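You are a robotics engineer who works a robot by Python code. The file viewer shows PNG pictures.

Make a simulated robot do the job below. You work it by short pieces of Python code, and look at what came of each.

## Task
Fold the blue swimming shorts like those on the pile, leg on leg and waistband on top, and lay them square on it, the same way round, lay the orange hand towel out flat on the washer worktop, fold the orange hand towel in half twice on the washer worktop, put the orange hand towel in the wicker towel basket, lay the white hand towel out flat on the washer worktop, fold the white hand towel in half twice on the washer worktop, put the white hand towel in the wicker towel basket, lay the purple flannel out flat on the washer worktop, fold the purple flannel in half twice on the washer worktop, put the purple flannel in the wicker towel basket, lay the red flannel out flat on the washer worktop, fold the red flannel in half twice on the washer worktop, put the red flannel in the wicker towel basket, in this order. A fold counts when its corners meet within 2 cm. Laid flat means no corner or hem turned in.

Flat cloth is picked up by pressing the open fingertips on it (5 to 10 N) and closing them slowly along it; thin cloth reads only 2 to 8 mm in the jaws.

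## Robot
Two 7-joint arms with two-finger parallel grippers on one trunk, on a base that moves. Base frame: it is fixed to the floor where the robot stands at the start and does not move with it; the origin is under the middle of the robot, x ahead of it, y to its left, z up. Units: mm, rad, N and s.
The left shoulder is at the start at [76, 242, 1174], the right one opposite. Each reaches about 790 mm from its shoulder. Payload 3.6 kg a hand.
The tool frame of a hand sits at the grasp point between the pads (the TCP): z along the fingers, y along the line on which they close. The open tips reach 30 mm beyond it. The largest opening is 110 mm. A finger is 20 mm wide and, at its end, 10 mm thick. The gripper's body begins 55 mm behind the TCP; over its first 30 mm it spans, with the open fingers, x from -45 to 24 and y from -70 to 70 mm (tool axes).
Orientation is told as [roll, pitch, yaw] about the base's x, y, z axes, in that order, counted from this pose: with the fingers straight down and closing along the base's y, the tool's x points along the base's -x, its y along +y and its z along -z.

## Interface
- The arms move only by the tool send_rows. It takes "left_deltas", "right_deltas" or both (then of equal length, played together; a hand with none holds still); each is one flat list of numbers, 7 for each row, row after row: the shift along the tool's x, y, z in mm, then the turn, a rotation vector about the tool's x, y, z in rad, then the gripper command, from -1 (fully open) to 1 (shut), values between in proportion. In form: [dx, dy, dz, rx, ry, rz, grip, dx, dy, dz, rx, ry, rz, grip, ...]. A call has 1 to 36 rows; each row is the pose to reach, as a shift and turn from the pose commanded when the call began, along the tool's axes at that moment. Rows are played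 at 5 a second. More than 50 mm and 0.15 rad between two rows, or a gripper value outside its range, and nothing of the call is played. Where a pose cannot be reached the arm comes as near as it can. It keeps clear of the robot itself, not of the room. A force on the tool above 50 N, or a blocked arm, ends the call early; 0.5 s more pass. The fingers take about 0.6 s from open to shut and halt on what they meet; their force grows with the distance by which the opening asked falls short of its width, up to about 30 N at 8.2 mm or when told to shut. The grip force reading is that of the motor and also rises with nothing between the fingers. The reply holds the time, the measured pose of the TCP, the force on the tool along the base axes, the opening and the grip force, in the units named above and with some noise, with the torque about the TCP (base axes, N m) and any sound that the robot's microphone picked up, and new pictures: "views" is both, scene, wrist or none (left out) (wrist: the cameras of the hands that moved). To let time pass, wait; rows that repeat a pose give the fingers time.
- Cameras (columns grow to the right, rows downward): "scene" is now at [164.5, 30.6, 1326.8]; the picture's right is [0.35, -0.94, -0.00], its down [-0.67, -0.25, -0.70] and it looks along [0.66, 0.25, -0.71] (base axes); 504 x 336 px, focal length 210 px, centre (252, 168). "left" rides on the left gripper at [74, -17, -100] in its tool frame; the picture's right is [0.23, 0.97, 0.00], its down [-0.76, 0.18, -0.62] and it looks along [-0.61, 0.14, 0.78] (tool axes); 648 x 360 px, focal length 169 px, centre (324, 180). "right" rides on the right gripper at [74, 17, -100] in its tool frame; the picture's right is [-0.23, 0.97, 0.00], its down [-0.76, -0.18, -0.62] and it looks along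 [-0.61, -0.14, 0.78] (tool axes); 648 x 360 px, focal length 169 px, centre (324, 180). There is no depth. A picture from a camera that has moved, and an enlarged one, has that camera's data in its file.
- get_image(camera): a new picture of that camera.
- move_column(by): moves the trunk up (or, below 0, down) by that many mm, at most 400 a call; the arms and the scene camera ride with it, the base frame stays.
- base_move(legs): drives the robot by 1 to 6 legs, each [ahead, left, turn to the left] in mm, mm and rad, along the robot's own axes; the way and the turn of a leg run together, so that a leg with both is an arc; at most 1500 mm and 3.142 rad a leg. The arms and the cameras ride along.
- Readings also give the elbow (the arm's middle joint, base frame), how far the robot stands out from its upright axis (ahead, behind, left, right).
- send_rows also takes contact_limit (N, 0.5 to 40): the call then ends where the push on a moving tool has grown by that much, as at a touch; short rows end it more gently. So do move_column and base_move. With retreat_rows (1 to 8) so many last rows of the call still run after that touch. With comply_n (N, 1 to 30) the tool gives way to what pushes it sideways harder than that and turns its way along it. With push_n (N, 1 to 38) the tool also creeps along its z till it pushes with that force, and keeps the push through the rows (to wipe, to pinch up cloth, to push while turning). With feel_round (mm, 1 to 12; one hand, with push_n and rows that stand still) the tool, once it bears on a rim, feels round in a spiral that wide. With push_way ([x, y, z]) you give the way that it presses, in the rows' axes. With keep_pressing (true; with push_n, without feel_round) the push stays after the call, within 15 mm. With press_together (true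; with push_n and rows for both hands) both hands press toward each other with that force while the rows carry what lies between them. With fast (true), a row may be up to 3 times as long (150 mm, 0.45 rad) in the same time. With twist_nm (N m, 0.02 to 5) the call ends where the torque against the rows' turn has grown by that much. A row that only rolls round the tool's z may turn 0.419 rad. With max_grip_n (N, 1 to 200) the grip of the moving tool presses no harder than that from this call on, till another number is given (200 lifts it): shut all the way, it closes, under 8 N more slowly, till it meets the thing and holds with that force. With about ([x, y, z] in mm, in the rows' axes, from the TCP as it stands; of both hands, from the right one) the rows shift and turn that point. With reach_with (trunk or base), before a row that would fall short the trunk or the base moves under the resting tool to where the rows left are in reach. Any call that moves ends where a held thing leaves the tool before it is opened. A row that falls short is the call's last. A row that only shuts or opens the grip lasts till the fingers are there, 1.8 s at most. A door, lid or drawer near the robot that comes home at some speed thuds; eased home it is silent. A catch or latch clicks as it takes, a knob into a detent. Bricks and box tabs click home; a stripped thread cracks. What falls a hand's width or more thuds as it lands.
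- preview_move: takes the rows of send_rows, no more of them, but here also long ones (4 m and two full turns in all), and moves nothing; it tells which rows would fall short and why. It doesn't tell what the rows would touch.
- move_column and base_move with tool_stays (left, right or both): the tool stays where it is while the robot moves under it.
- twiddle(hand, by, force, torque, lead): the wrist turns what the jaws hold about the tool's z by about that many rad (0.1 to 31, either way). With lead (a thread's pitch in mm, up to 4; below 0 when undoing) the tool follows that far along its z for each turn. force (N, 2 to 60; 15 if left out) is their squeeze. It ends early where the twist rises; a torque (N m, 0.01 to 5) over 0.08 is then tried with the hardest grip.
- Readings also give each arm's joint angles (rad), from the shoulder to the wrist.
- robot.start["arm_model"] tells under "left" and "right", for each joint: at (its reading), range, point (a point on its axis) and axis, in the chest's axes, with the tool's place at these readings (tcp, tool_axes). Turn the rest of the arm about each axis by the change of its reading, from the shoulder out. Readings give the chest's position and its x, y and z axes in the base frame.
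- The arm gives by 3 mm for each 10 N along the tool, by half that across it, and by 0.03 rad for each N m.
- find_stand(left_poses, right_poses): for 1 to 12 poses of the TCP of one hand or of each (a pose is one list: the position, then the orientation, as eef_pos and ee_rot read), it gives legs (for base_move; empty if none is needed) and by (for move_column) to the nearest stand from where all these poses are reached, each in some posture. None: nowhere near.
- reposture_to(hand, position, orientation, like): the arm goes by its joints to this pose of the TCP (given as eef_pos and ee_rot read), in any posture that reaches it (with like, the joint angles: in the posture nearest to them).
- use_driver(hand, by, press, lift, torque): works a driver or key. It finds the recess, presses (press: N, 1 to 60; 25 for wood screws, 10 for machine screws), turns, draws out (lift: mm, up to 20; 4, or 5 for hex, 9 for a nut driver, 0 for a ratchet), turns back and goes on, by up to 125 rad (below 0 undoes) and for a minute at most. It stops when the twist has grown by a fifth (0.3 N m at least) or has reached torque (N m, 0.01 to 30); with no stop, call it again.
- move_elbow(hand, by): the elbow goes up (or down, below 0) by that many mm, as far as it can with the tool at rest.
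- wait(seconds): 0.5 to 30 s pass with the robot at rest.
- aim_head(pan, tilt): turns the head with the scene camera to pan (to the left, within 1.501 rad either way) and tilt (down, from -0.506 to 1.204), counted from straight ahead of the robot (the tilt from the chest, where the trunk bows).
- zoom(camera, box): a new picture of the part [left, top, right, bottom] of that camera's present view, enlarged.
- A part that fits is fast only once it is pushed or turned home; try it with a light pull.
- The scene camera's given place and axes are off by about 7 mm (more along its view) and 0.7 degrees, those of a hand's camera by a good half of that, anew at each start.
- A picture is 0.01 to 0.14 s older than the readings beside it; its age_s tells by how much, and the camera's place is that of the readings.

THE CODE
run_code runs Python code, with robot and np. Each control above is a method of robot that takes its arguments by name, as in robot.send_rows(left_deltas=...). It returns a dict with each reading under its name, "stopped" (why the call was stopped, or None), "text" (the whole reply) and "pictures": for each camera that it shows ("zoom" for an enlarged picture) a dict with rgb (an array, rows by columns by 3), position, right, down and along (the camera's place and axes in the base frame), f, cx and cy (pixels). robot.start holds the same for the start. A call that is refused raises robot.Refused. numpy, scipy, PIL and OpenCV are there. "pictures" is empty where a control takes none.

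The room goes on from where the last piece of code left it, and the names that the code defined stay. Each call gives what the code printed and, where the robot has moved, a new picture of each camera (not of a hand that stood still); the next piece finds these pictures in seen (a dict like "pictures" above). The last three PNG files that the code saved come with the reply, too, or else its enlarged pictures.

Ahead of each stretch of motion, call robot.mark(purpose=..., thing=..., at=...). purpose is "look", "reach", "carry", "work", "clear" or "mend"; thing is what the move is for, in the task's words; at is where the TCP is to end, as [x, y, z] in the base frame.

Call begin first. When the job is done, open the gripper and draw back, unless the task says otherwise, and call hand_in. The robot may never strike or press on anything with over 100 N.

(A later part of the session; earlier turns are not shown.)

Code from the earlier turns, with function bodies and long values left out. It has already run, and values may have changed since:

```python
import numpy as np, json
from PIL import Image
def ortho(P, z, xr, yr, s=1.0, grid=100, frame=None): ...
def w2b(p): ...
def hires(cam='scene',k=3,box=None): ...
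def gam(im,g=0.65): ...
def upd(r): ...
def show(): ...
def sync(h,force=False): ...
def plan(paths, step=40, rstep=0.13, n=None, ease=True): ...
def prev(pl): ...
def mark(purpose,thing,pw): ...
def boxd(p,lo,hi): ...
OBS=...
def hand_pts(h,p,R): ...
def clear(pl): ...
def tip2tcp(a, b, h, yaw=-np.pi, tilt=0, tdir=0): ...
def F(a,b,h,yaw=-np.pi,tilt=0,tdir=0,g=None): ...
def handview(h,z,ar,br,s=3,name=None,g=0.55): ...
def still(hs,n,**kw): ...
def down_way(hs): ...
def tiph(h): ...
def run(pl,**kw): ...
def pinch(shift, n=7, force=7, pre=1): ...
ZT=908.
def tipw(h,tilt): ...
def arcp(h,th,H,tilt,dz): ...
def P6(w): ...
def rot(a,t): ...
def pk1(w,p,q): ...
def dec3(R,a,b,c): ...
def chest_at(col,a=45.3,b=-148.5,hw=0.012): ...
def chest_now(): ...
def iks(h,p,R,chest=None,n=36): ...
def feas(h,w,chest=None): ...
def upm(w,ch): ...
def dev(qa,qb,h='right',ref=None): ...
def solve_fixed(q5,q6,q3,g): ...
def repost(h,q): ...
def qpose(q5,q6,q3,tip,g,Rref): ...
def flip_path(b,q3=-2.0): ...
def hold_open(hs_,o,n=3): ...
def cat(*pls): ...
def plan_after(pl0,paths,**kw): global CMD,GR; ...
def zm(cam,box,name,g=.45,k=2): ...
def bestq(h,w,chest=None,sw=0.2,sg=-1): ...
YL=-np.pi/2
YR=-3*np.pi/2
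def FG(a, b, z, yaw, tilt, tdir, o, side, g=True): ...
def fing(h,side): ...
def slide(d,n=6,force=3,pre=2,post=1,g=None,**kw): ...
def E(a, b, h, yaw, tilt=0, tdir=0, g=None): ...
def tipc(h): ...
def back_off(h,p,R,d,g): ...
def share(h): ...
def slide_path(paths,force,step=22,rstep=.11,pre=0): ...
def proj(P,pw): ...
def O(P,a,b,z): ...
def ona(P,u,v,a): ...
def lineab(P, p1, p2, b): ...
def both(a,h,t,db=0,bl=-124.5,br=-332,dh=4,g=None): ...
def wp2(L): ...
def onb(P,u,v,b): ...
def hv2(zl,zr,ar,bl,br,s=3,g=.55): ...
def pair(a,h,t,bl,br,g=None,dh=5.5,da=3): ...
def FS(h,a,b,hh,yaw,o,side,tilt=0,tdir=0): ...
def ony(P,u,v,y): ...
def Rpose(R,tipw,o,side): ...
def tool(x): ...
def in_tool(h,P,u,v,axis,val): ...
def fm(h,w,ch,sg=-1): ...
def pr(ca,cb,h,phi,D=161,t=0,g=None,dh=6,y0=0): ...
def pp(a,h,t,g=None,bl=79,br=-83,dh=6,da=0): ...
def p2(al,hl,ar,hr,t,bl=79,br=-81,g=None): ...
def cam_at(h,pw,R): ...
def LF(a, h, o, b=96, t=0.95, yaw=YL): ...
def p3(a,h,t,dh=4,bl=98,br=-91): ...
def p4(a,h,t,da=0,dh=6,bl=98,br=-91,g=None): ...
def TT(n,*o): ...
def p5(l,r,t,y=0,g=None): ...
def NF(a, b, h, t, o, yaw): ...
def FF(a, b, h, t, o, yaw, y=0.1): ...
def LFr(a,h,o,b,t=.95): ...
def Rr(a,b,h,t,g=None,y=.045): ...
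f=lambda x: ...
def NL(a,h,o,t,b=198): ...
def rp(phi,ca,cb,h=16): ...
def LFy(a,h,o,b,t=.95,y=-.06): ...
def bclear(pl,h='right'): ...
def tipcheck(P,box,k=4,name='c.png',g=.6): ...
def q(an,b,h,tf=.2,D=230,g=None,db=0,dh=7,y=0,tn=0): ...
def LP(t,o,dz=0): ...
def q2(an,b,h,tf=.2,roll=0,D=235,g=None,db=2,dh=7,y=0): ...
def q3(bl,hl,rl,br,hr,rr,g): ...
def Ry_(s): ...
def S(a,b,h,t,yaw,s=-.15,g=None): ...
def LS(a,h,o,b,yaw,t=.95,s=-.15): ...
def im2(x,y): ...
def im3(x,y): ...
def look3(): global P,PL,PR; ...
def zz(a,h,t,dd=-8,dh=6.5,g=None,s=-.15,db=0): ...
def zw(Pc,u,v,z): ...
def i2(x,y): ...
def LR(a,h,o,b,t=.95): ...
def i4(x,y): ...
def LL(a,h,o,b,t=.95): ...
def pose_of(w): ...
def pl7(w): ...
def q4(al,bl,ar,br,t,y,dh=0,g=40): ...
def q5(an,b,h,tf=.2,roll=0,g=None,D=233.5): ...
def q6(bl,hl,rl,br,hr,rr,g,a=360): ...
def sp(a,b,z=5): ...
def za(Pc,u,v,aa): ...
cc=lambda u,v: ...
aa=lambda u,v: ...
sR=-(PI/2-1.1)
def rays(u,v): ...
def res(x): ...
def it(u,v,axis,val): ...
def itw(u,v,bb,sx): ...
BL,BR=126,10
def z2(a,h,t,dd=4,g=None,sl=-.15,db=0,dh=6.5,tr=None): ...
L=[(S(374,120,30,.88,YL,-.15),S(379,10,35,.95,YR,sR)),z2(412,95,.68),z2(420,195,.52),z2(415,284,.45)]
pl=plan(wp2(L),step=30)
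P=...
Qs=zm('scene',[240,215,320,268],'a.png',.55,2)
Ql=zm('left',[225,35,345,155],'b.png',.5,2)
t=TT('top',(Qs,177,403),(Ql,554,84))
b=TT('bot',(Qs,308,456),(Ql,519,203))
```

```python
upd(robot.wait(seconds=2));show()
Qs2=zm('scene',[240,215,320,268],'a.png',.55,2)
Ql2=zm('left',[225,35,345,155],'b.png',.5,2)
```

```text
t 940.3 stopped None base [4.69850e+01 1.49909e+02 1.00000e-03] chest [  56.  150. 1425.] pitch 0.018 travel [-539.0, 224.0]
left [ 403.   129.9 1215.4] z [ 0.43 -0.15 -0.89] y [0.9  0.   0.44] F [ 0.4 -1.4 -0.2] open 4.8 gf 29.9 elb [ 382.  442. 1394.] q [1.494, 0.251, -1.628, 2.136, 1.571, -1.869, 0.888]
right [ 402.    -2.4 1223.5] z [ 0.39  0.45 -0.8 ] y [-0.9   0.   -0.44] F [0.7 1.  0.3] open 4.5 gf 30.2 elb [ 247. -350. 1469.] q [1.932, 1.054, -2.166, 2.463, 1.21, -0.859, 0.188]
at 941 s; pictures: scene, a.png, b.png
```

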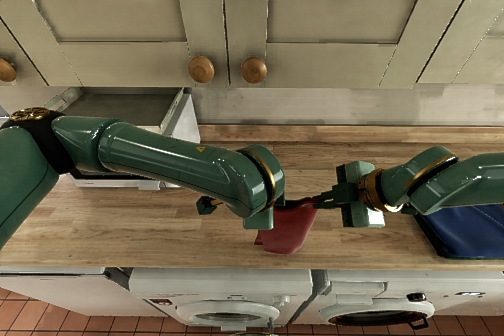

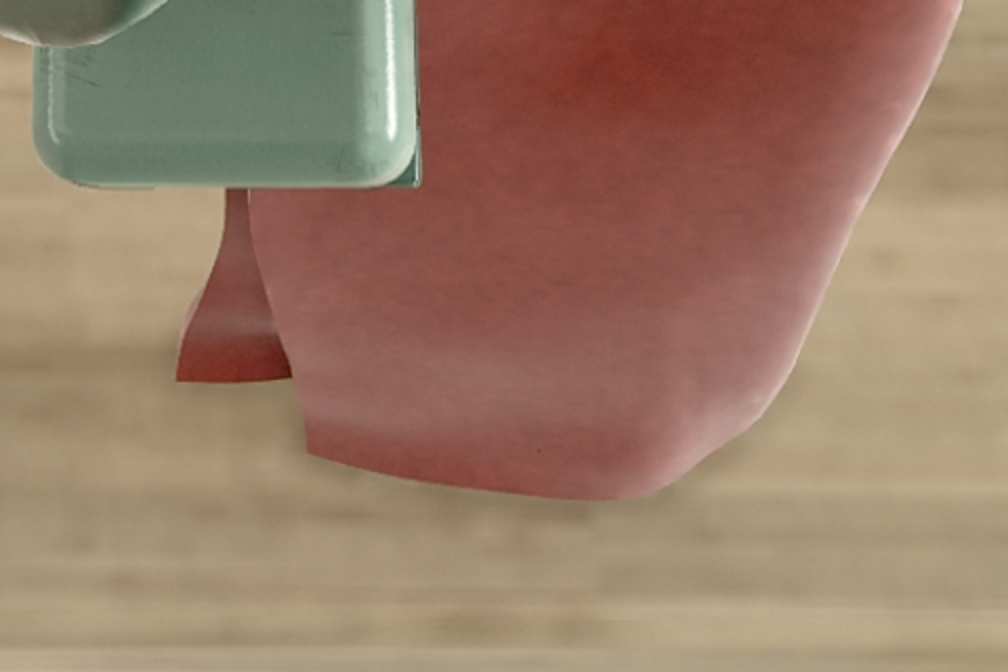

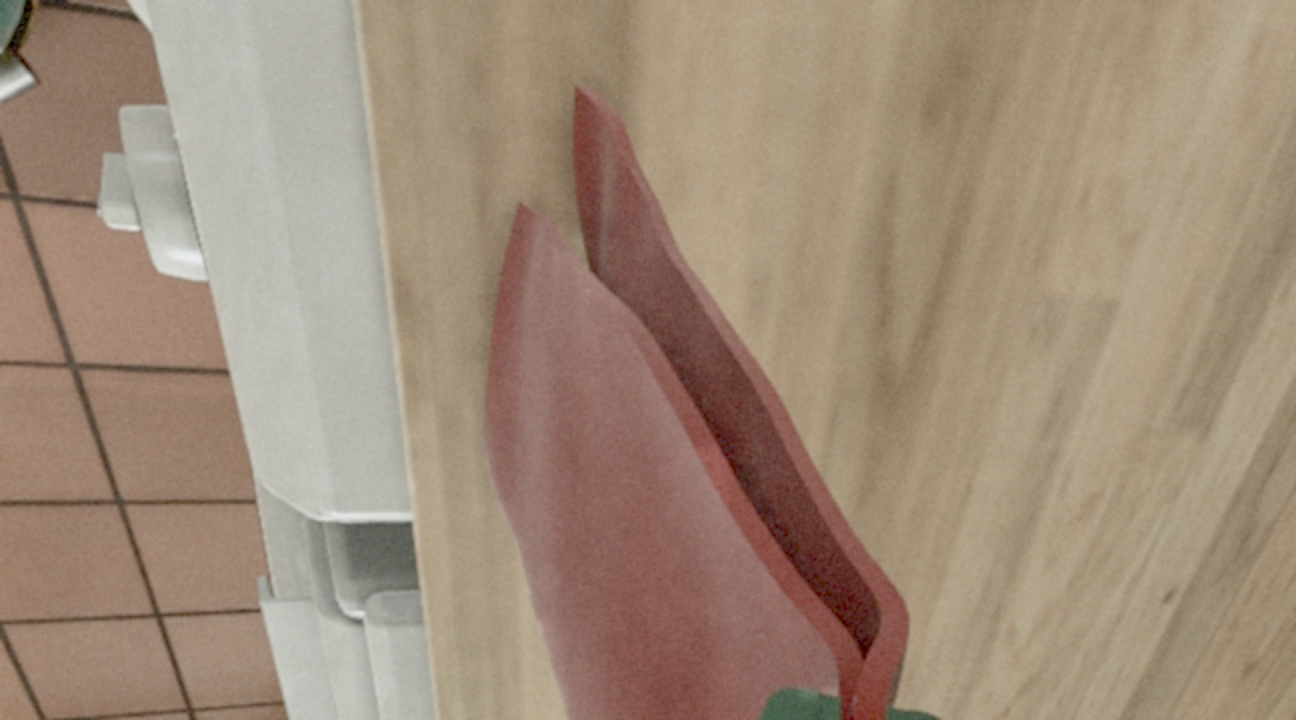

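```python
BL=125
L=[z2(*x) for x in[(421,260,.46),(444,243,.48),(486,224,.52),(534,190,.6),(574,145,.68),(594,112,.76)]]
pl=plan(wp2(L),step=20)
if prev(pl) and clear(pl):
    mark('work','red flannel',L[-1][0]['p'])
    run(pl);show();print(tipc('left'),tipc('right'))
    PL=hires('left',2);gam(PL['rgb'],.5).save('b.png')
    PR=hires('right',2);gam(PR['rgb'],.5).save('c.png')
    P=hires('scene',3);gam(P['rgb'][400:950,580:1080],.55).resize((1000,1100),Image.BICUBIC).save('a.png')
```

```text
15 rows: every row is in reach
clearances {'hands': 69}
t 944.1 stopped None base [4.69850e+01 1.49909e+02 1.00000e-03] chest [  56.  150. 1425.] pitch 0.018 travel [-539.0, 224.0]
left [ 575.3  128.  1038.2] z [ 0.68 -0.15 -0.72] y [ 0.73 -0.    0.69] F [ 0.3 -0.3  0.1] open 4.8 gf 30.0 elb [ 351.  410. 1279.] q [1.121, 0.148, -1.754, 1.351, 0.658, -1.187, 0.375]
right [ 575.1   -3.5 1047.3] z [ 0.62  0.45 -0.65] y [-0.73  0.   -0.69] F [0.4 0.1 0.4] open 4.5 gf 30.0 elb [ 305. -282. 1323.] q [1.203, 0.74, -1.864, 1.607, 0.386, -0.412, 0.14]
[595.7 123.5 108.6] [593.6  10.  119.9]
at 944 s; pictures: scene, right, left, b.png, c.png, a.png
```

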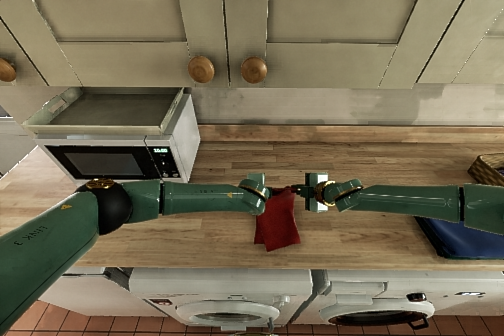

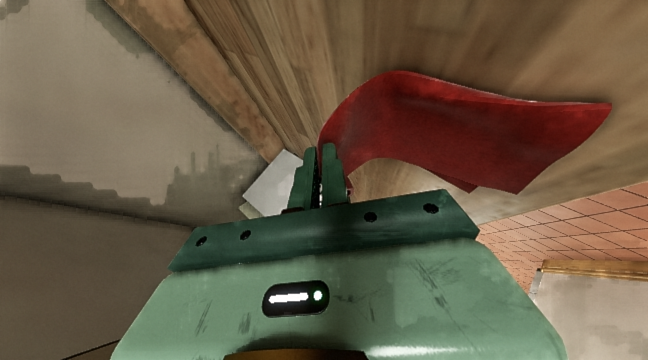

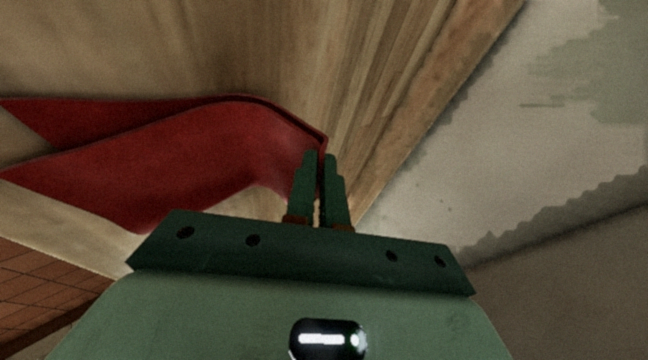

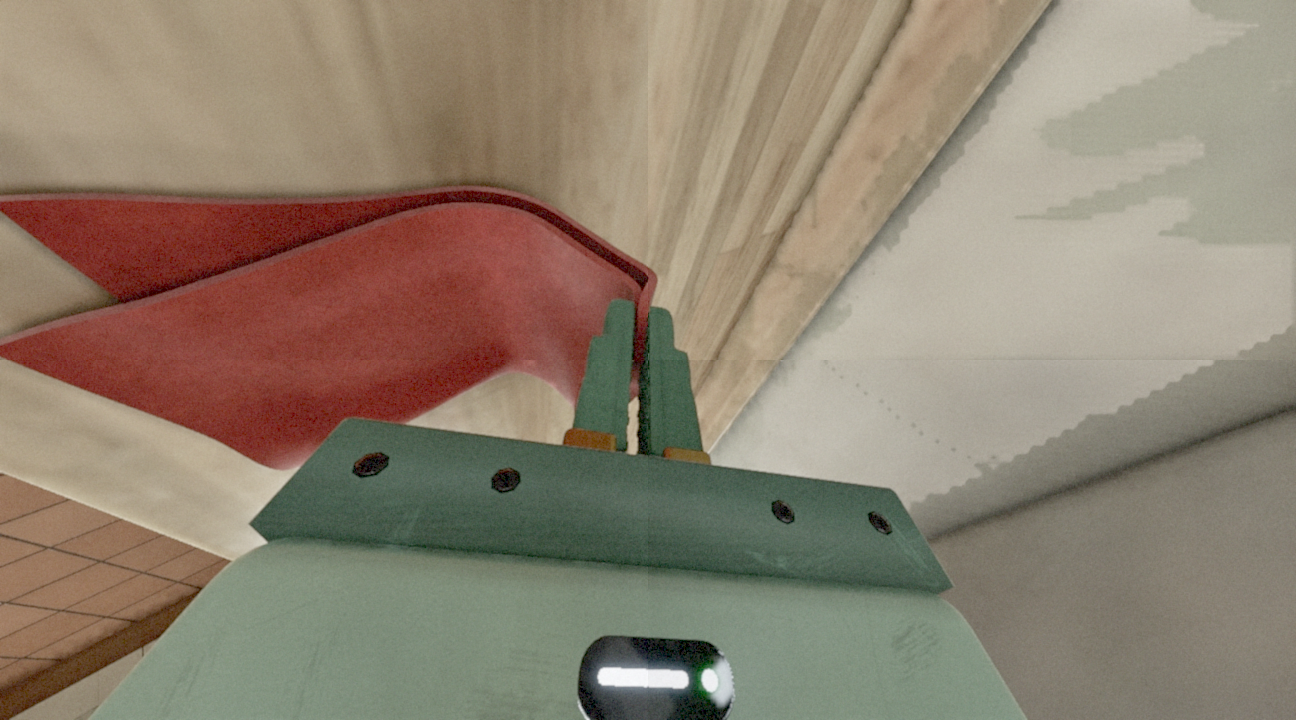

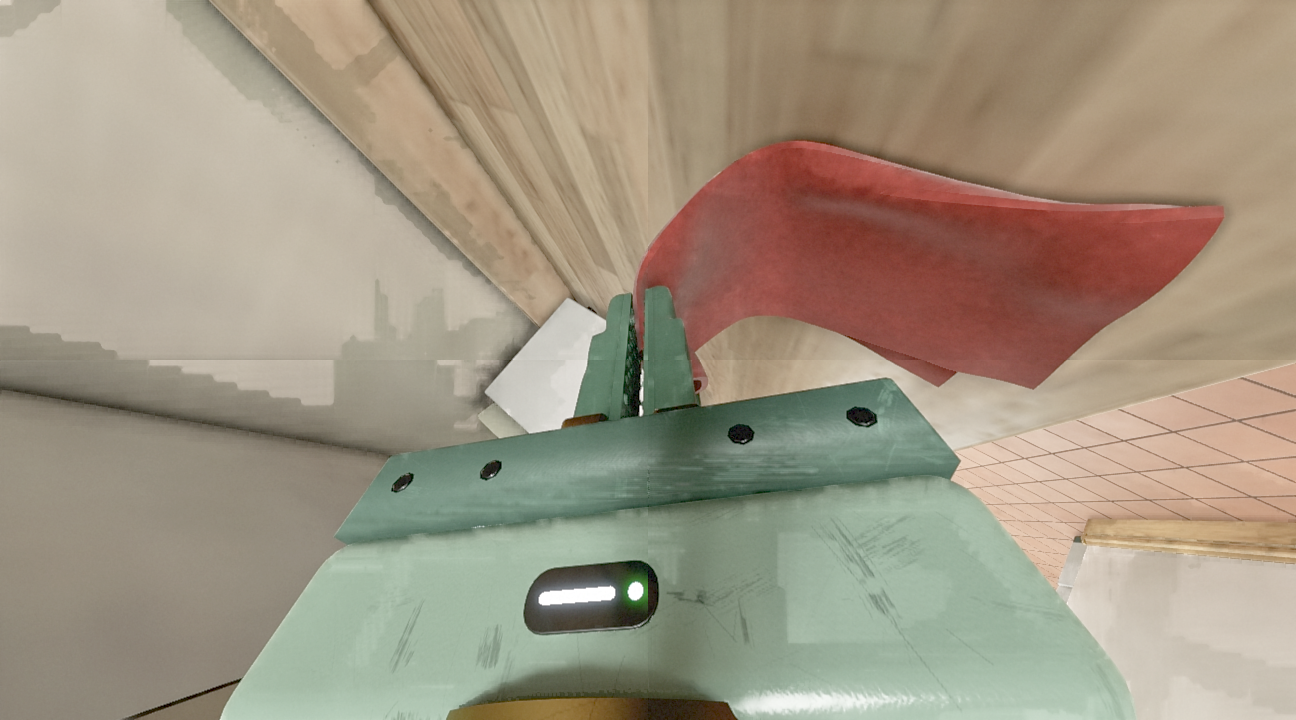

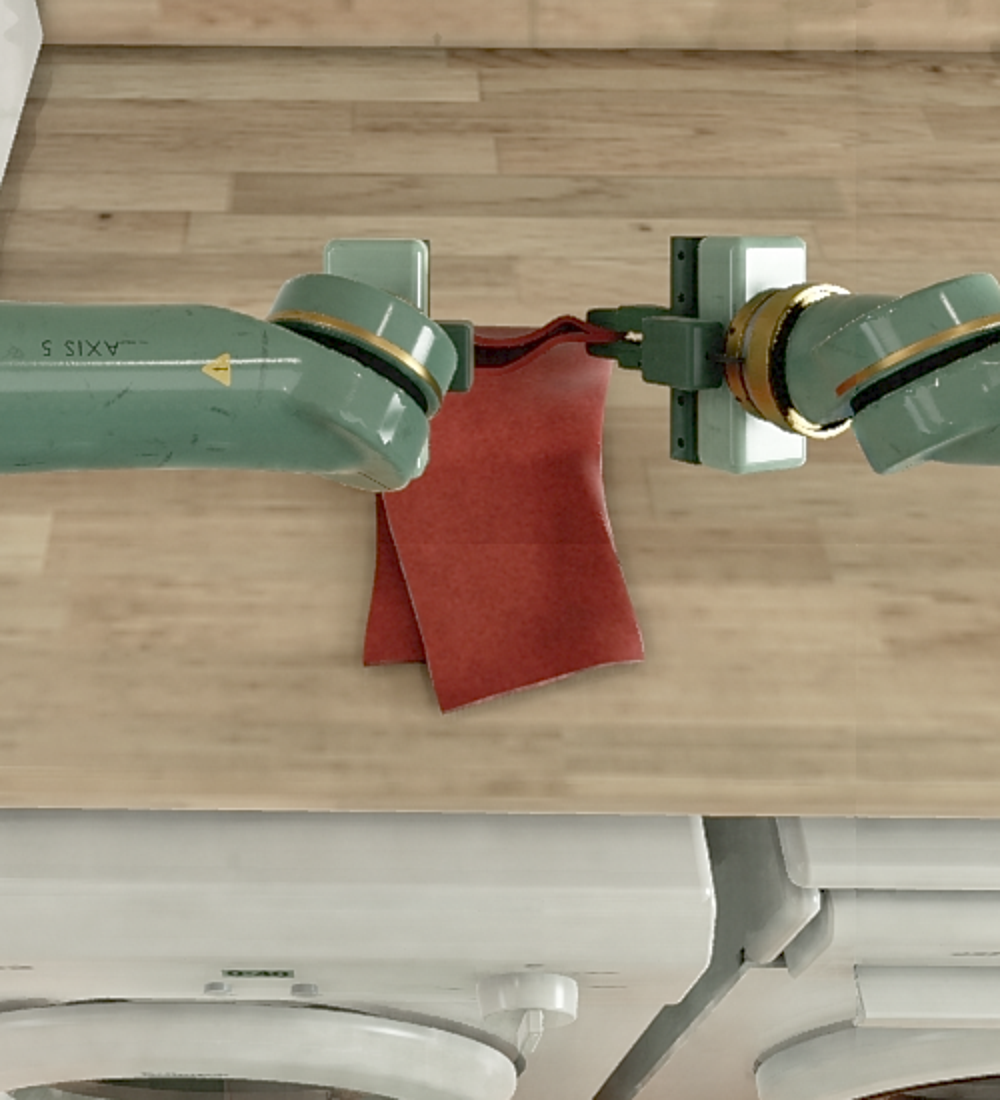

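```python
O_=ortho(P,ZT+6,(390,660),(-60,200),4,20,frame=w2b) if False else None
for n,uv,h in[('long corner',(364,664),3),('short corner',(443,712),6),('fold end',(644,659),10),('fold mid',(603,495),15),('hems cross',(385,495),10),('long edge',(425,661),3)]: print(n,zw(P,580+uv[0]/2,400+uv[1]/2,h))
Qr=zm('right',[380,55,630,205],'c.png',.45,2)
Qs=zm('scene',[240,190,320,260],'a.png',.5,2)
```

```text
long corner [454.  144.7   3. ]
short corner [426.6 103.    6. ]
fold end [454.2  -6.9  10. ]
fold mid [552.5   2.7  15. ]
hems cross [555.1 132.   10. ]
long edge [455.8 111.4   3. ]
at 944 s; pictures: c.png, a.png
```

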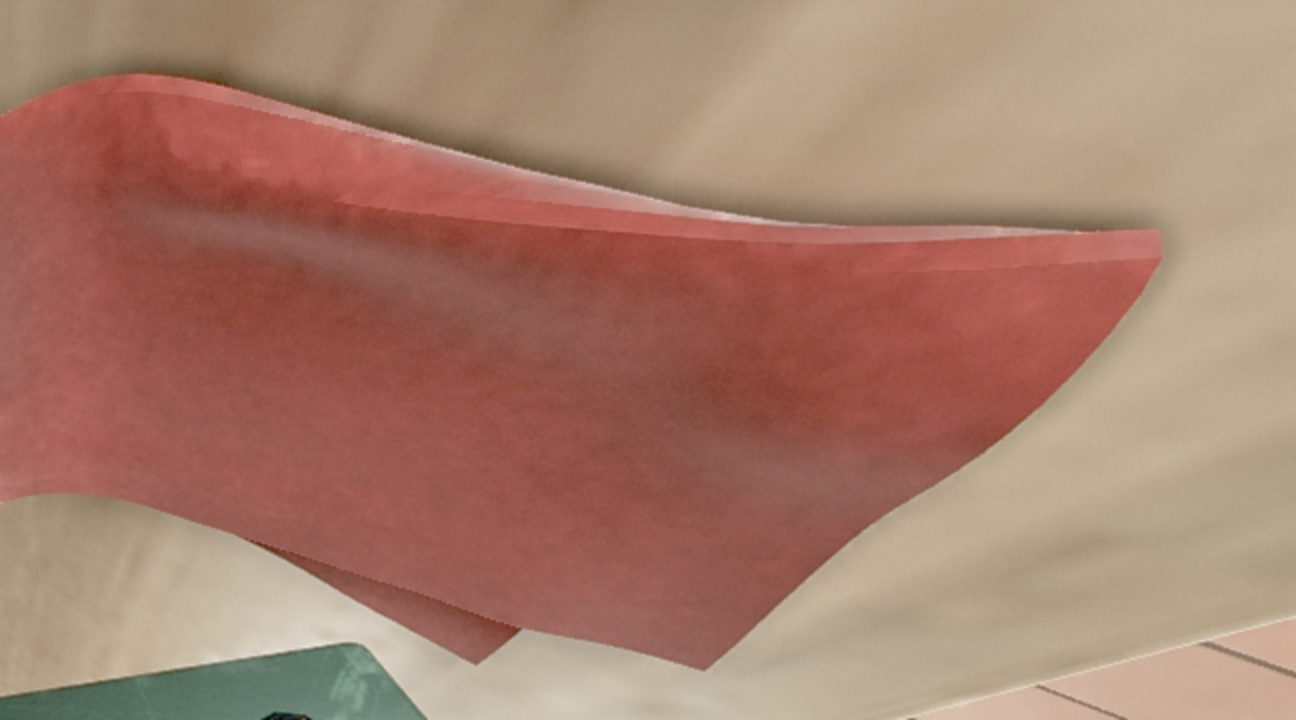

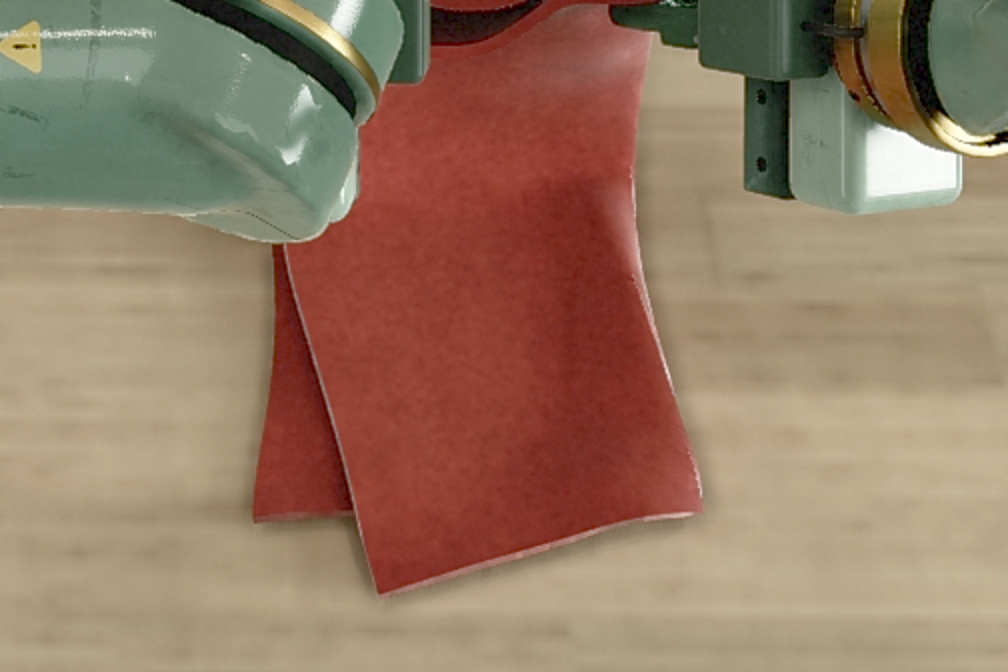

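```python
L=[z2(598,160,.68,db=3),z2(598,222,.57,db=8),z2(594,286,.48,db=12)]
pl=plan(wp2(L),step=26)
if prev(pl) and clear(pl):
    mark('mend','red flannel',L[-1][0]['p'])
    run(pl);show();print(tipc('left'),tipc('right'))
    PL=hires('left',2);gam(PL['rgb'][0:400,350:850],.5).resize((1250,1000),Image.BICUBIC).save('b.png')
    PR=hires('right',2);gam(PR['rgb'][0:400,450:950],.5).resize((1250,1000),Image.BICUBIC).save('c.png')
    P=hires('scene',3);gam(P['rgb'][250:800,580:1080],.55).resize((1000,1100),Image.BICUBIC).save('a.png')
```

```text
9 rows: every row is in reach
clearances {('left', 'knobs'): 24, ('left', 'cupboard'): 52, ('right', 'cupboard'): 49, 'hands': 69}
t 946.4 stopped None base [4.69850e+01 1.49909e+02 1.00000e-03] chest [  56.  150. 1425.] pitch 0.018 travel [-539.0, 224.0]
left [ 581.7  140.9 1216.5] z [ 0.45 -0.15 -0.88] y [ 0.89 -0.    0.46] F [ 0.5 -1.  -0.1] open 4.8 gf 30.4 elb [ 383.  436. 1393.] q [1.485, 0.234, -1.564, 1.513, 1.489, -1.511, 0.175]
right [ 581.2    8.3 1225.9] z [ 0.42  0.45 -0.79] y [-0.88  0.   -0.47] F [0.8 0.4 0.3] open 4.5 gf 29.9 elb [ 322. -272. 1493.] q [1.927, 0.695, -2.204, 1.758, 1.763, -0.546, -0.506]
[595.3 136.4 282.2] [593.7  22.  294.3]
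at 951 s; pictures: scene, right, left, b.png, c.png, a.png
```

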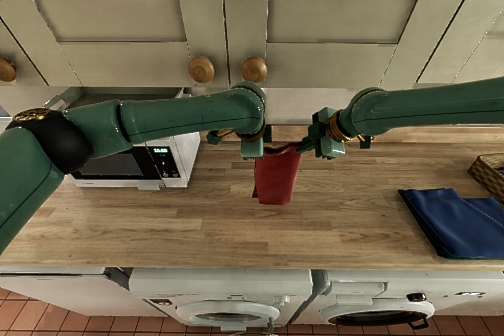

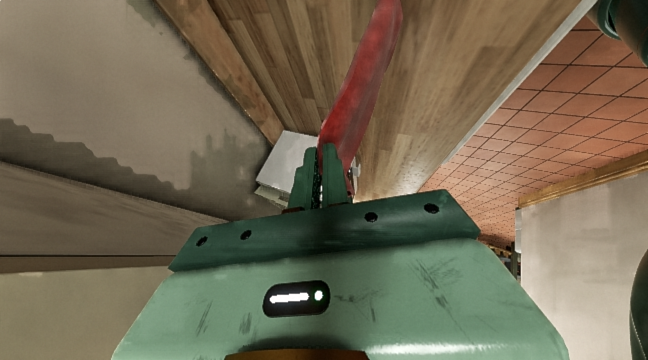

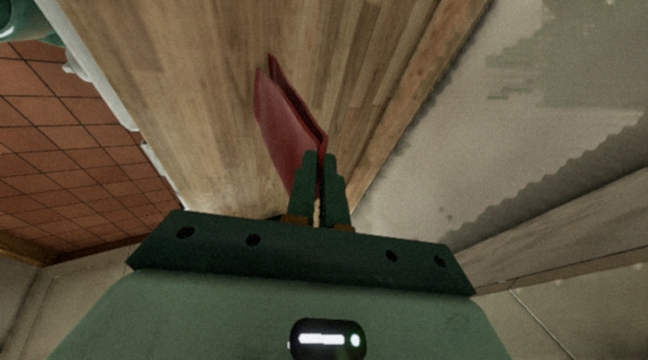

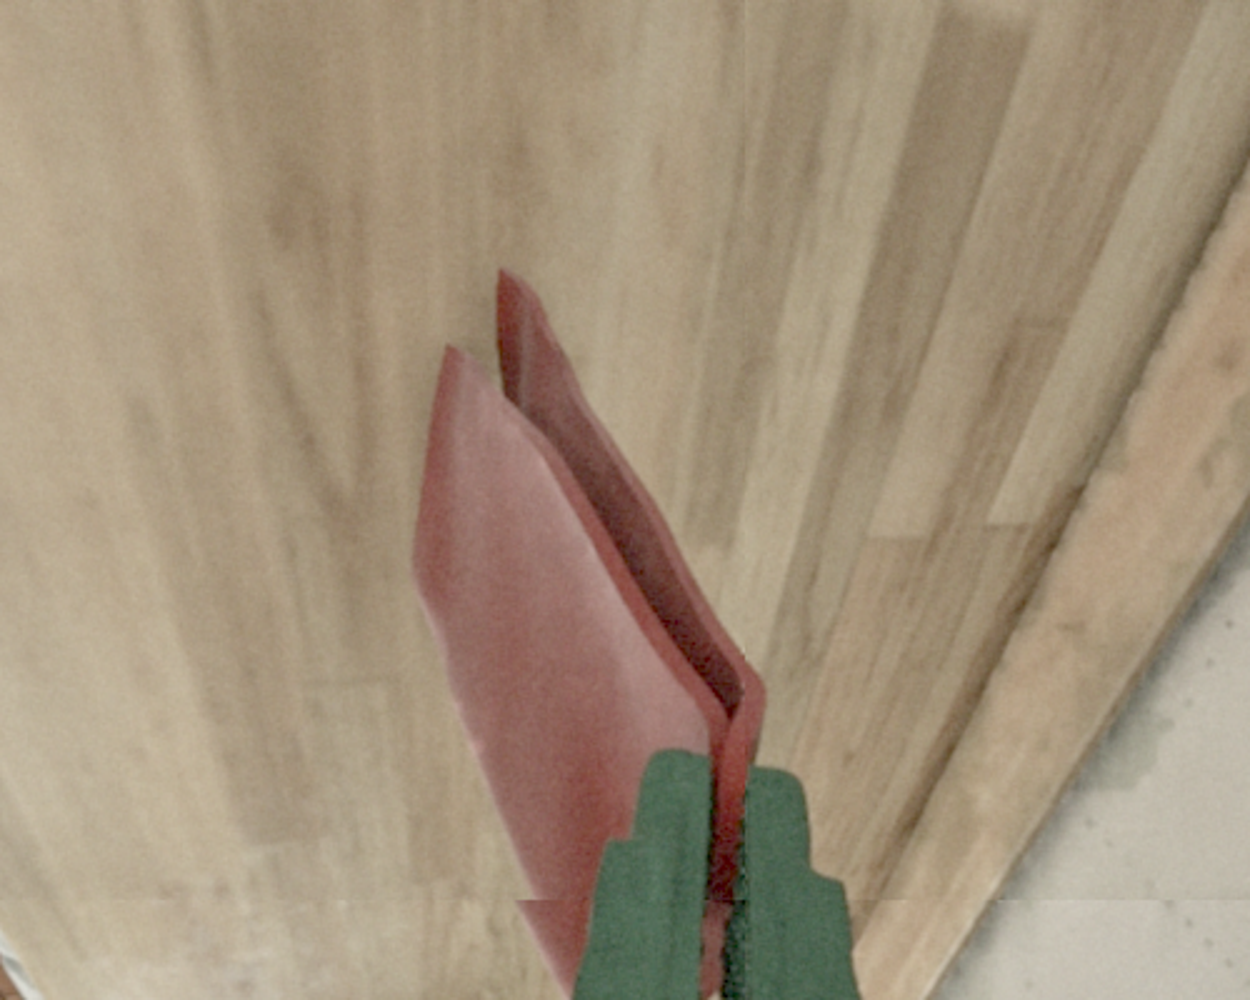

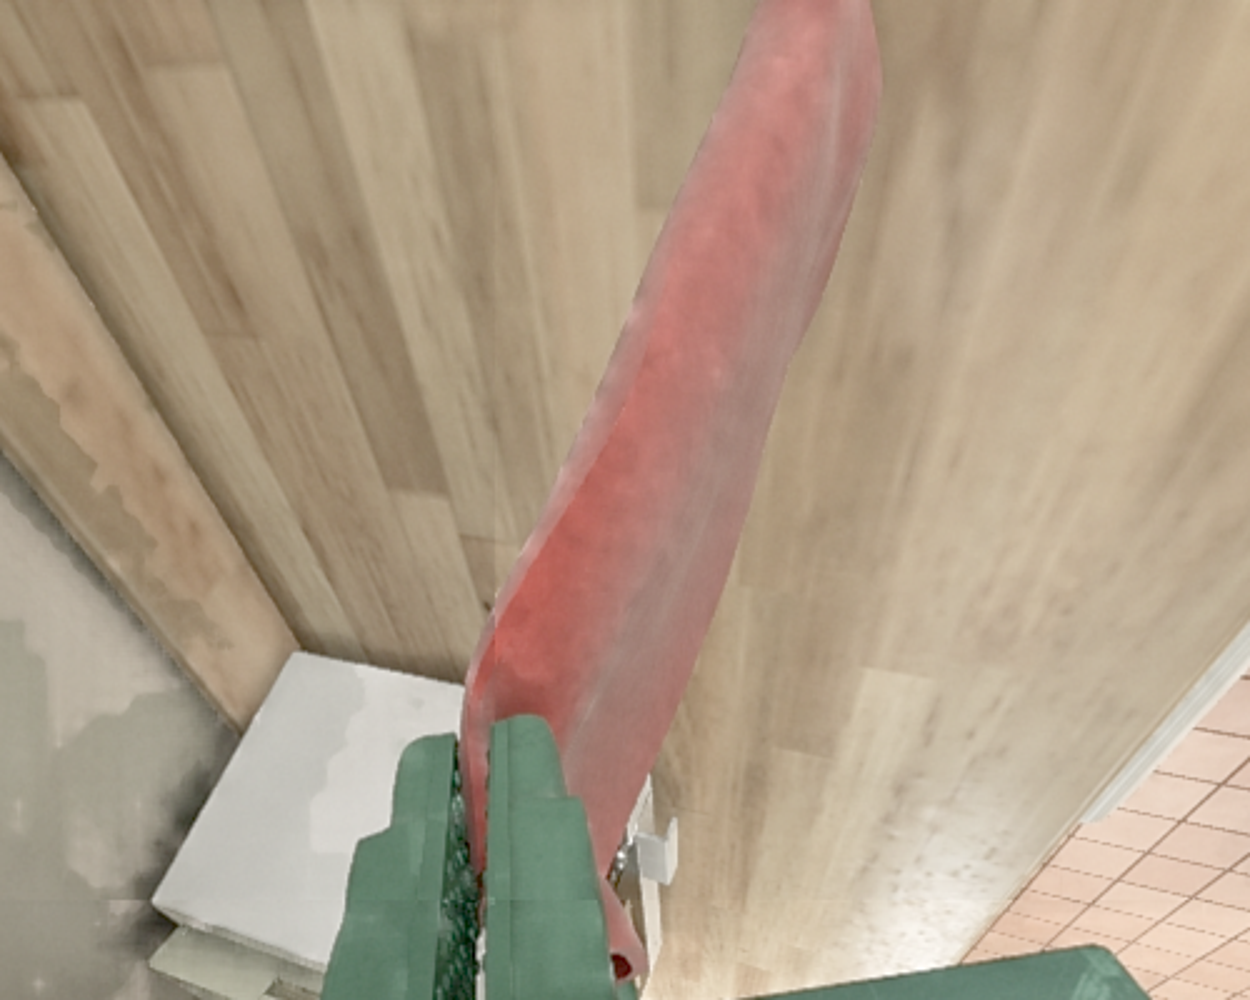

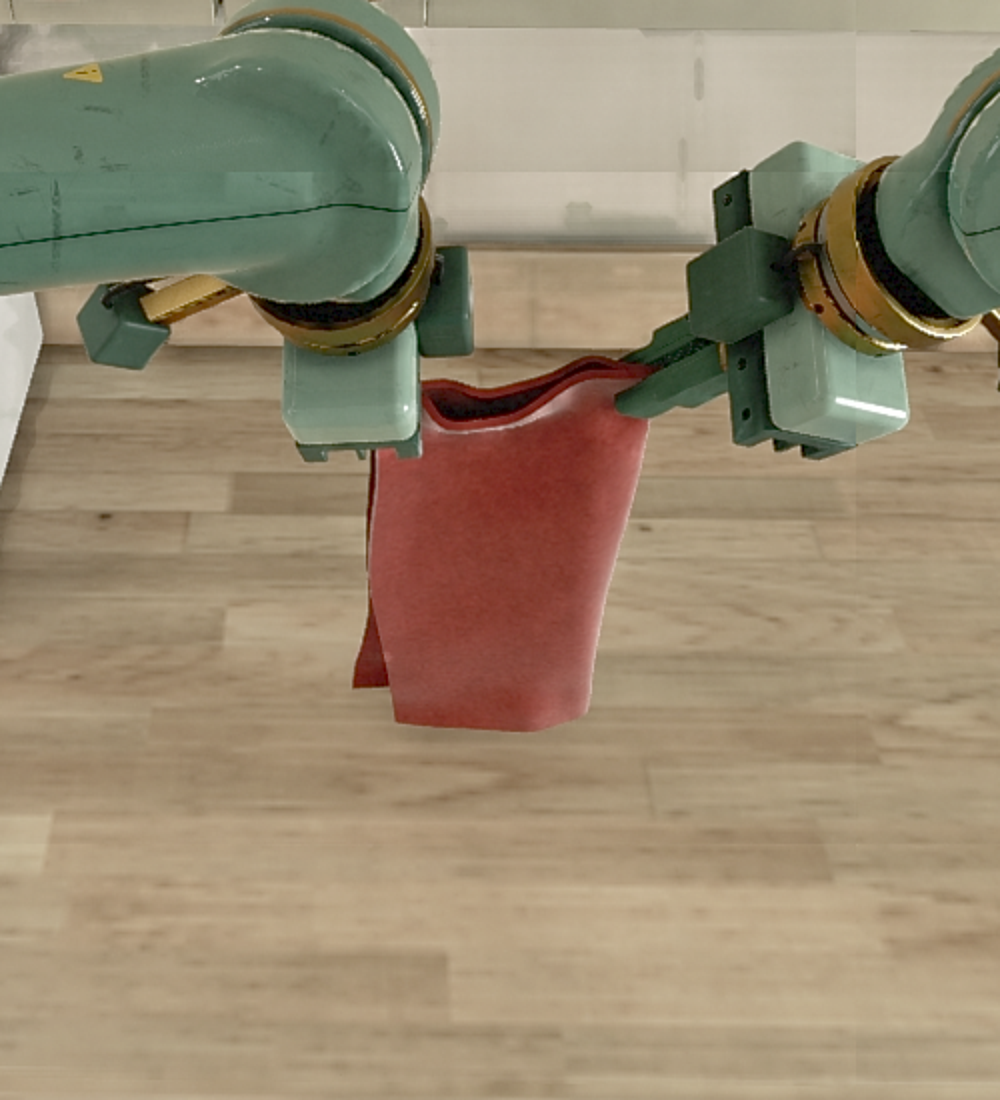

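```python
sa=lambda u,v:(580+u/2,250+v/2);lb=lambda u,v:(350+u/2.5,v/2.5)
t=TT('long',(P,*sa(353,687)),(PL,*lb(501,268)));b=TT('short',(P,*sa(395,722)),(PL,*lb(448,345)));print((t-b).round(1))
v3=TT('v3',(P,*sa(540,731)),(PL,*lb(413,560)))
print(zw(P,*sa(588,712),35))
```

```text
long [615.  149.1  38.7] [2.6 2.6]
short [599.  122.3  26.3] [4. 4.]
[16.  26.8 12.4]
v3 [584.4  39.8  32.7] [1.4 1.4]
[597.9   8.6  35. ]
at 951 s; pictures: none, as the robot has not moved
```

```python
L=[z2(588,268,.48,db=12),z2(570,254,.49,db=6),z2(545,236,.51,db=-3),z2(512,203,.55,db=-10),z2(474,160,.61,db=-12),z2(434,112,.68,db=-10)]
pl=plan(wp2(L),step=20)
if prev(pl) and clear(pl):
    mark('mend','red flannel',L[-1][0]['p'])
    run(pl);show();print(tipc('left'),tipc('right'))
    PL=hires('left',2);gam(PL['rgb'][0:400,450:950],.5).resize((1250,1000),Image.BICUBIC).save('b.png')
    PR=hires('right',2);gam(PR['rgb'][0:400,350:850],.5).resize((1250,1000),Image.BICUBIC).save('c.png')
    P=hires('scene',3);gam(P['rgb'][550:950,650:1000],.55).resize((1050,1200),Image.BICUBIC).save('a.png')
```

```text
14 rows: every row is in reach
clearances {('left', 'cupboard'): 60, ('left', 'knobs'): 32, ('right', 'cupboard'): 57, 'hands': 69}
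t 953.9 stopped None base [4.69850e+01 1.49909e+02 1.00000e-03] chest [  56.  150. 1426.] pitch 0.018 travel [-539.0, 224.0]
left [ 416.6  119.6 1040.4] z [ 0.62 -0.15 -0.77] y [0.78 0.   0.63] F [ 0.6 -0.9  0.1] open 4.8 gf 29.7 elb [ 345.  422. 1270.] q [1.098, 0.183, -1.911, 1.854, 0.775, -1.679, 0.857]
right [ 416.8  -13.  1048.5] z [ 0.56  0.45 -0.69] y [-0.78  0.   -0.63] F [0.9 0.6 0.8] open 4.5 gf 30.4 elb [ 235. -341. 1320.] q [1.049, 1.009, -1.89, 2.143, 0.18, -0.74, 0.389]
[435.1 115.1 109.3] [433.7   0.6 119.7]
at 954 s; pictures: scene, right, left, b.png, c.png, a.png
```

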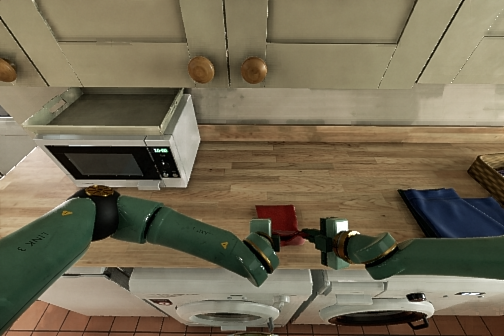

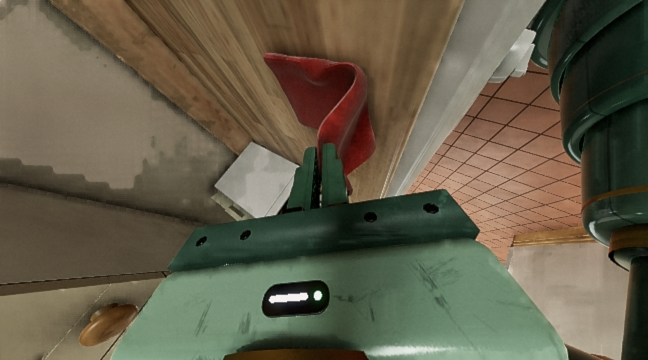

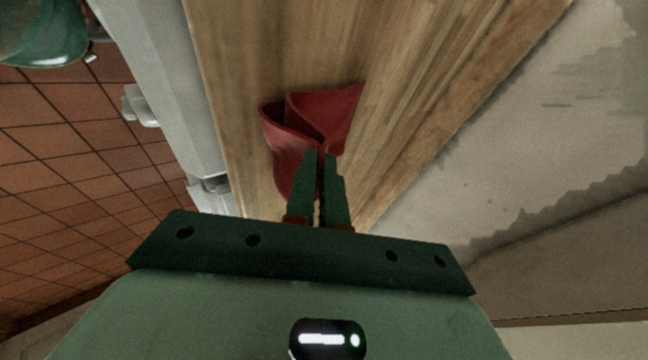

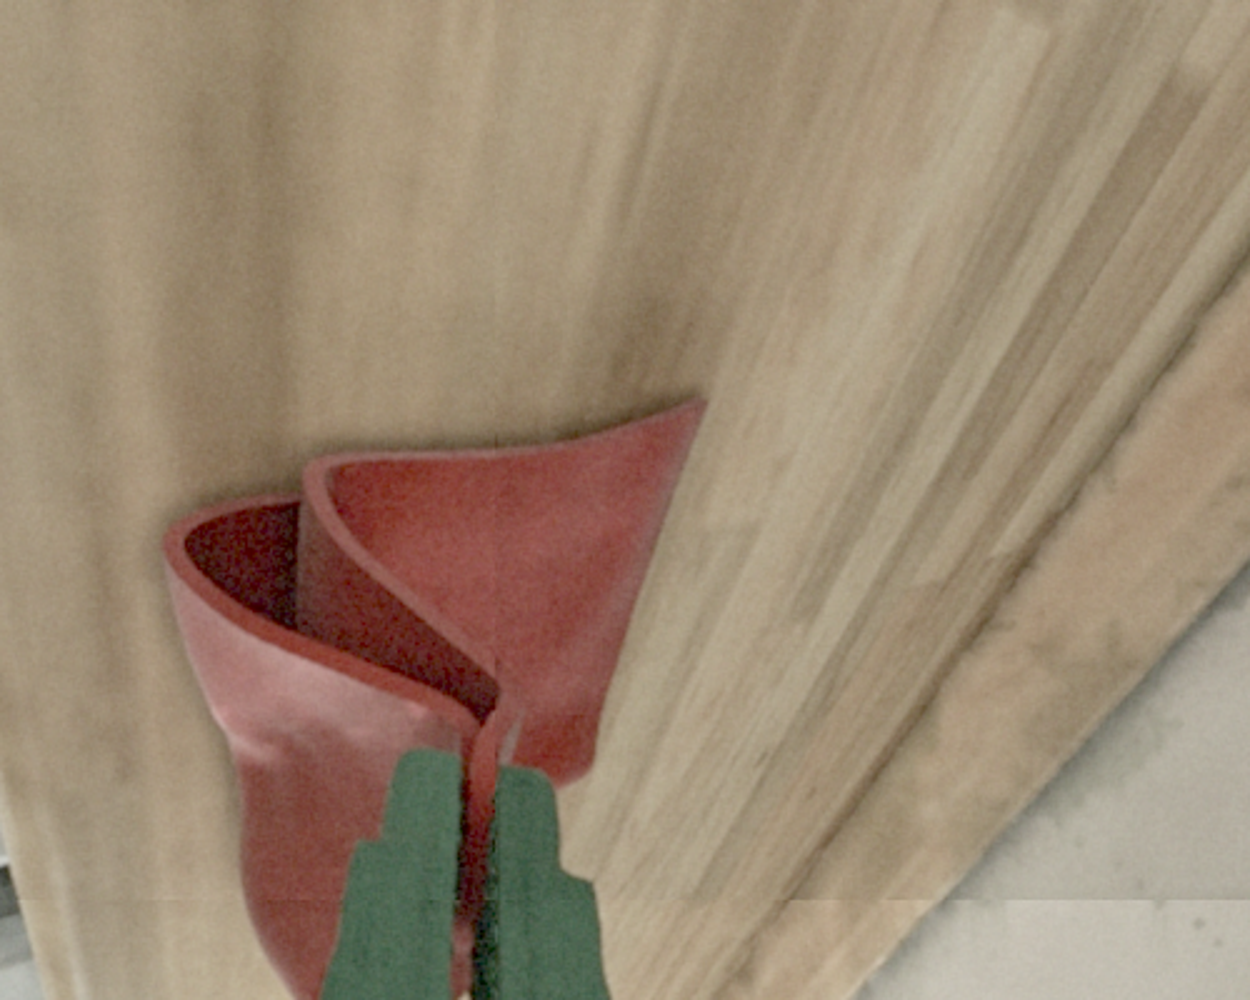

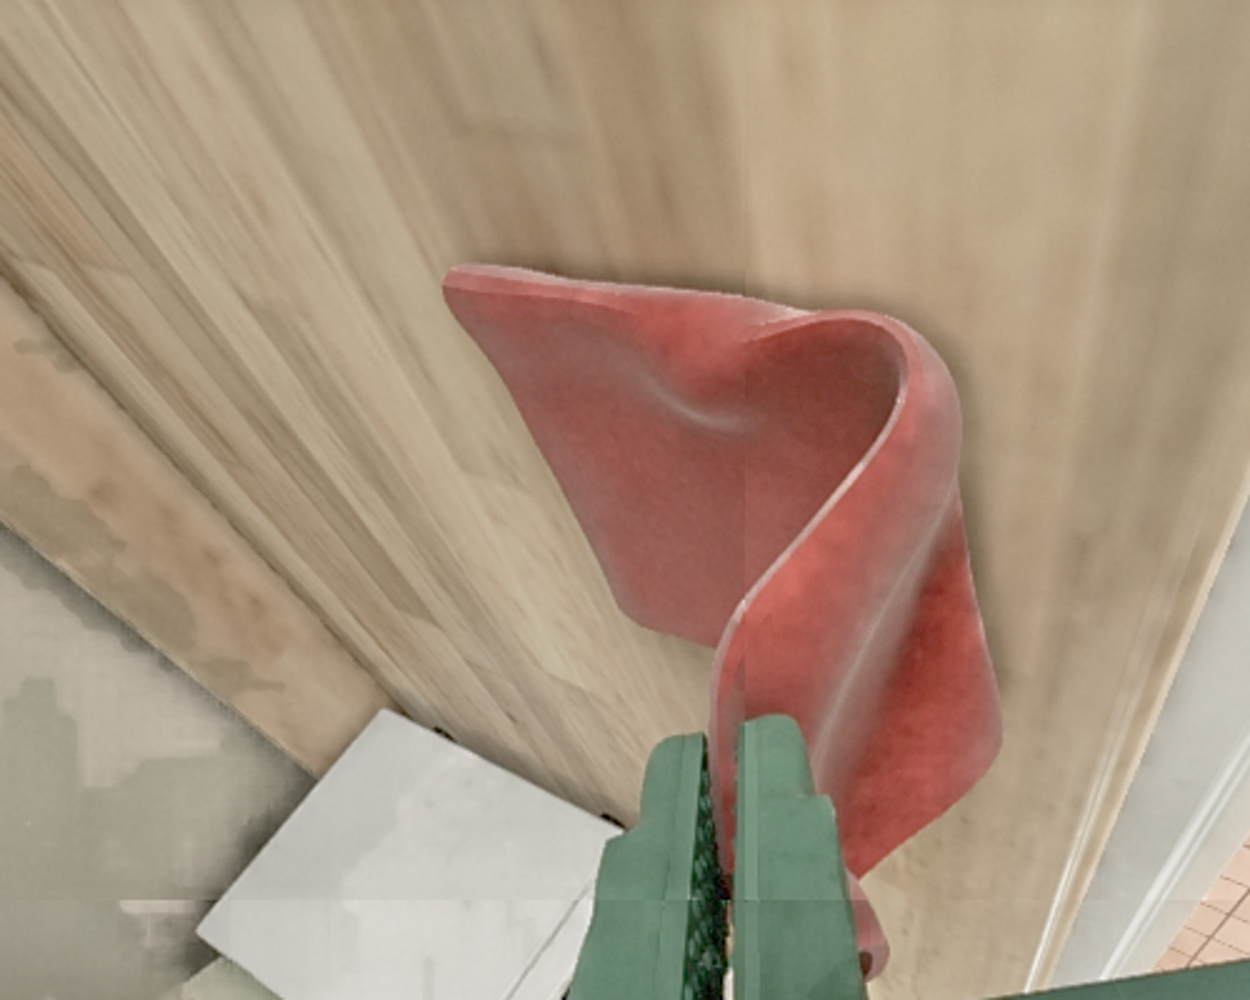

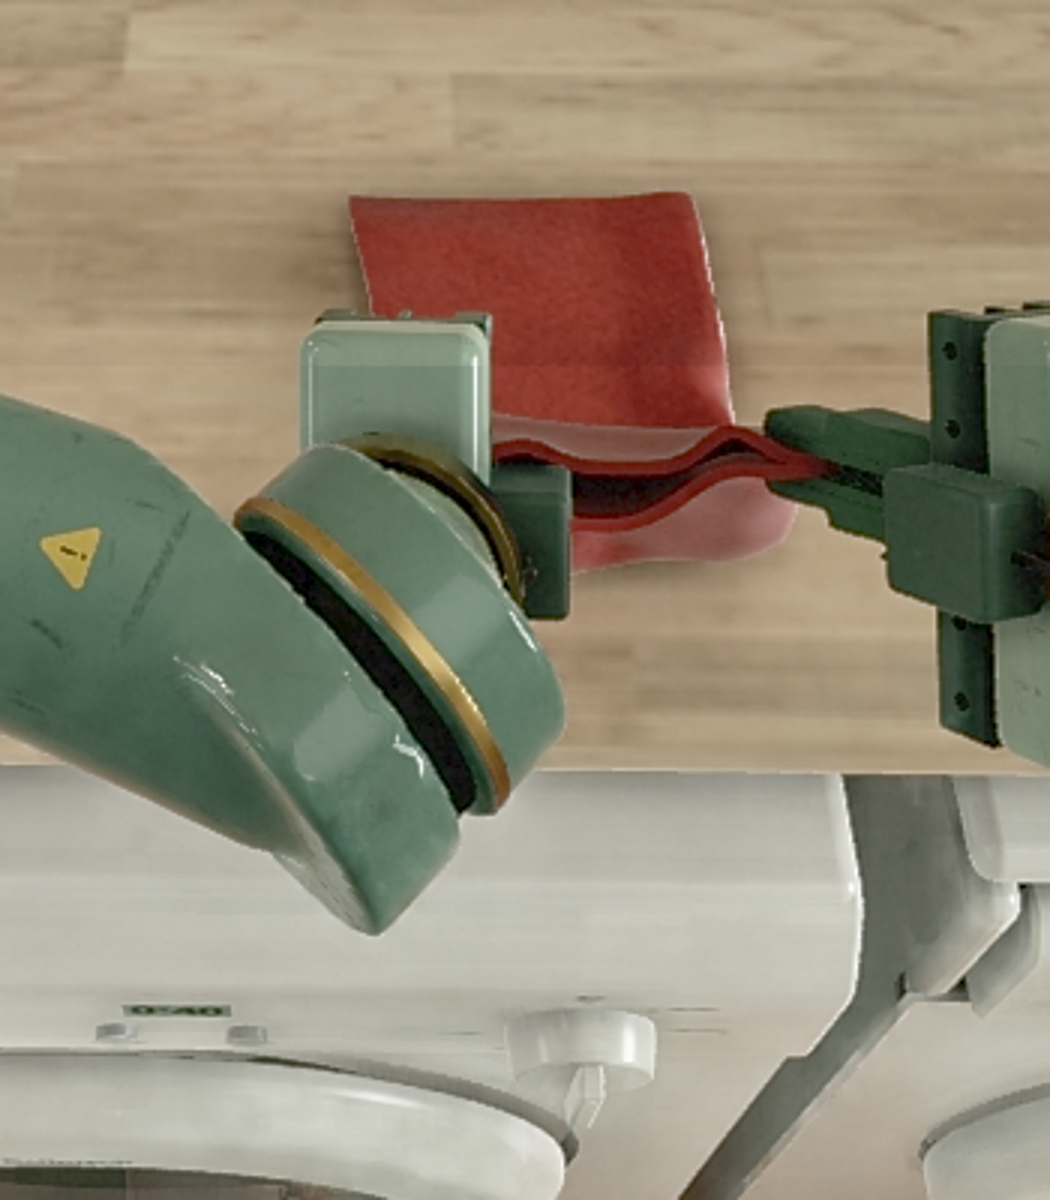

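```python
print('far top',zw(P,*aa(349,196),10),'far fold',zw(P,*aa(692,193),12),zw(P,*aa(733,420),10),zw(P,*aa(371,310),10))
print(OBS)
DB=-8
LA=[z2(400,112,.72,db=-9),z2(364,104,.76,db=DB)]
plA=plan(wp2(LA),step=22);prev(plA);clear(plA)
for tf in(-.6,-.8):
  LB=[z2(400,125,.45,db=DB),z2(450,135,.1,db=DB),z2(495,118,-.25,db=DB),z2(520,80,-.5,db=DB),z2(530,36,tf,db=DB)]
  plB=plan_after(plA,wp2(LB),step=25);prev(plB);clear(plB)
```

```text
far top [601.3 139.   10. ] far fold [601.9  -3.5  12. ] [500.8  -5.7  10. ] [547.5 130.6  10. ]
{'cupboard': ([675, -3000, 1328], [1100, 3000, 2200]), 'knobs': ([635, 80, 1345], [700, 290, 1430]), 'microwave': ([690, 425, 900], [1000, 950, 1240]), 'mwhandle': ([650, 520, 900], [700, 660, 960]), 'upstand': ([985, -3000, 900], [1100, 3000, 1010]), 'wall': ([1000, -3000, 900], [1100, 3000, 2200]), 'knobs2': ([635, -860, 1345], [700, -660, 1430])}
5 rows: left hand would fall short: row 3, 4, 5 (row 3: the arm would meet the robot's body; short by 4.0 mm and 0.0 rad; the last pose is in reach with the trunk moved by 50.0 mm; with reach_with the robot looks for a place from which the rows are in reach)
clearances {'hands': 69}
19 rows: left hand would fall short: row 3, 4, 5, 6, 15, 16, 17, 18, 19 (row 3: the arm would meet the robot's body; short by 4.0 mm and 0.0 rad; the last pose is in reach with the trunk moved by -200.0 mm; with reach_with the robot looks for a place from which the rows are in reach)
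right hand would fall short: row 17, 18, 19 (row 17: joint 5 at its end (1 is at the shoulder); short by 16.0 mm and 0.035 rad; the last pose is in reach with the trunk moved by -200.0 mm; with reach_with the robot looks for a place from which the rows are in reach)
clearances {'hands': 69}
19 rows: left hand would fall short: row 3, 4, 5, 6, 15, 16, 17, 18, 19 (row 3: the arm would meet the robot's body; short by 4.0 mm and 0.0 rad; the last pose is in reach with the trunk moved by -400.0 mm; with reach_with the robot looks for a place from which the rows are in reach)
right hand would fall short: row 16, 17, 18, 19 (row 16: joint 5 at its end (1 is at the shoulder); short by 4.0 mm and 0.017 rad; the last pose is in reach with the trunk moved by -250.0 mm; with reach_with the robot looks for a place from which the rows are in reach)
clearances {'hands': 69}
at 954 s; pictures: scene
```

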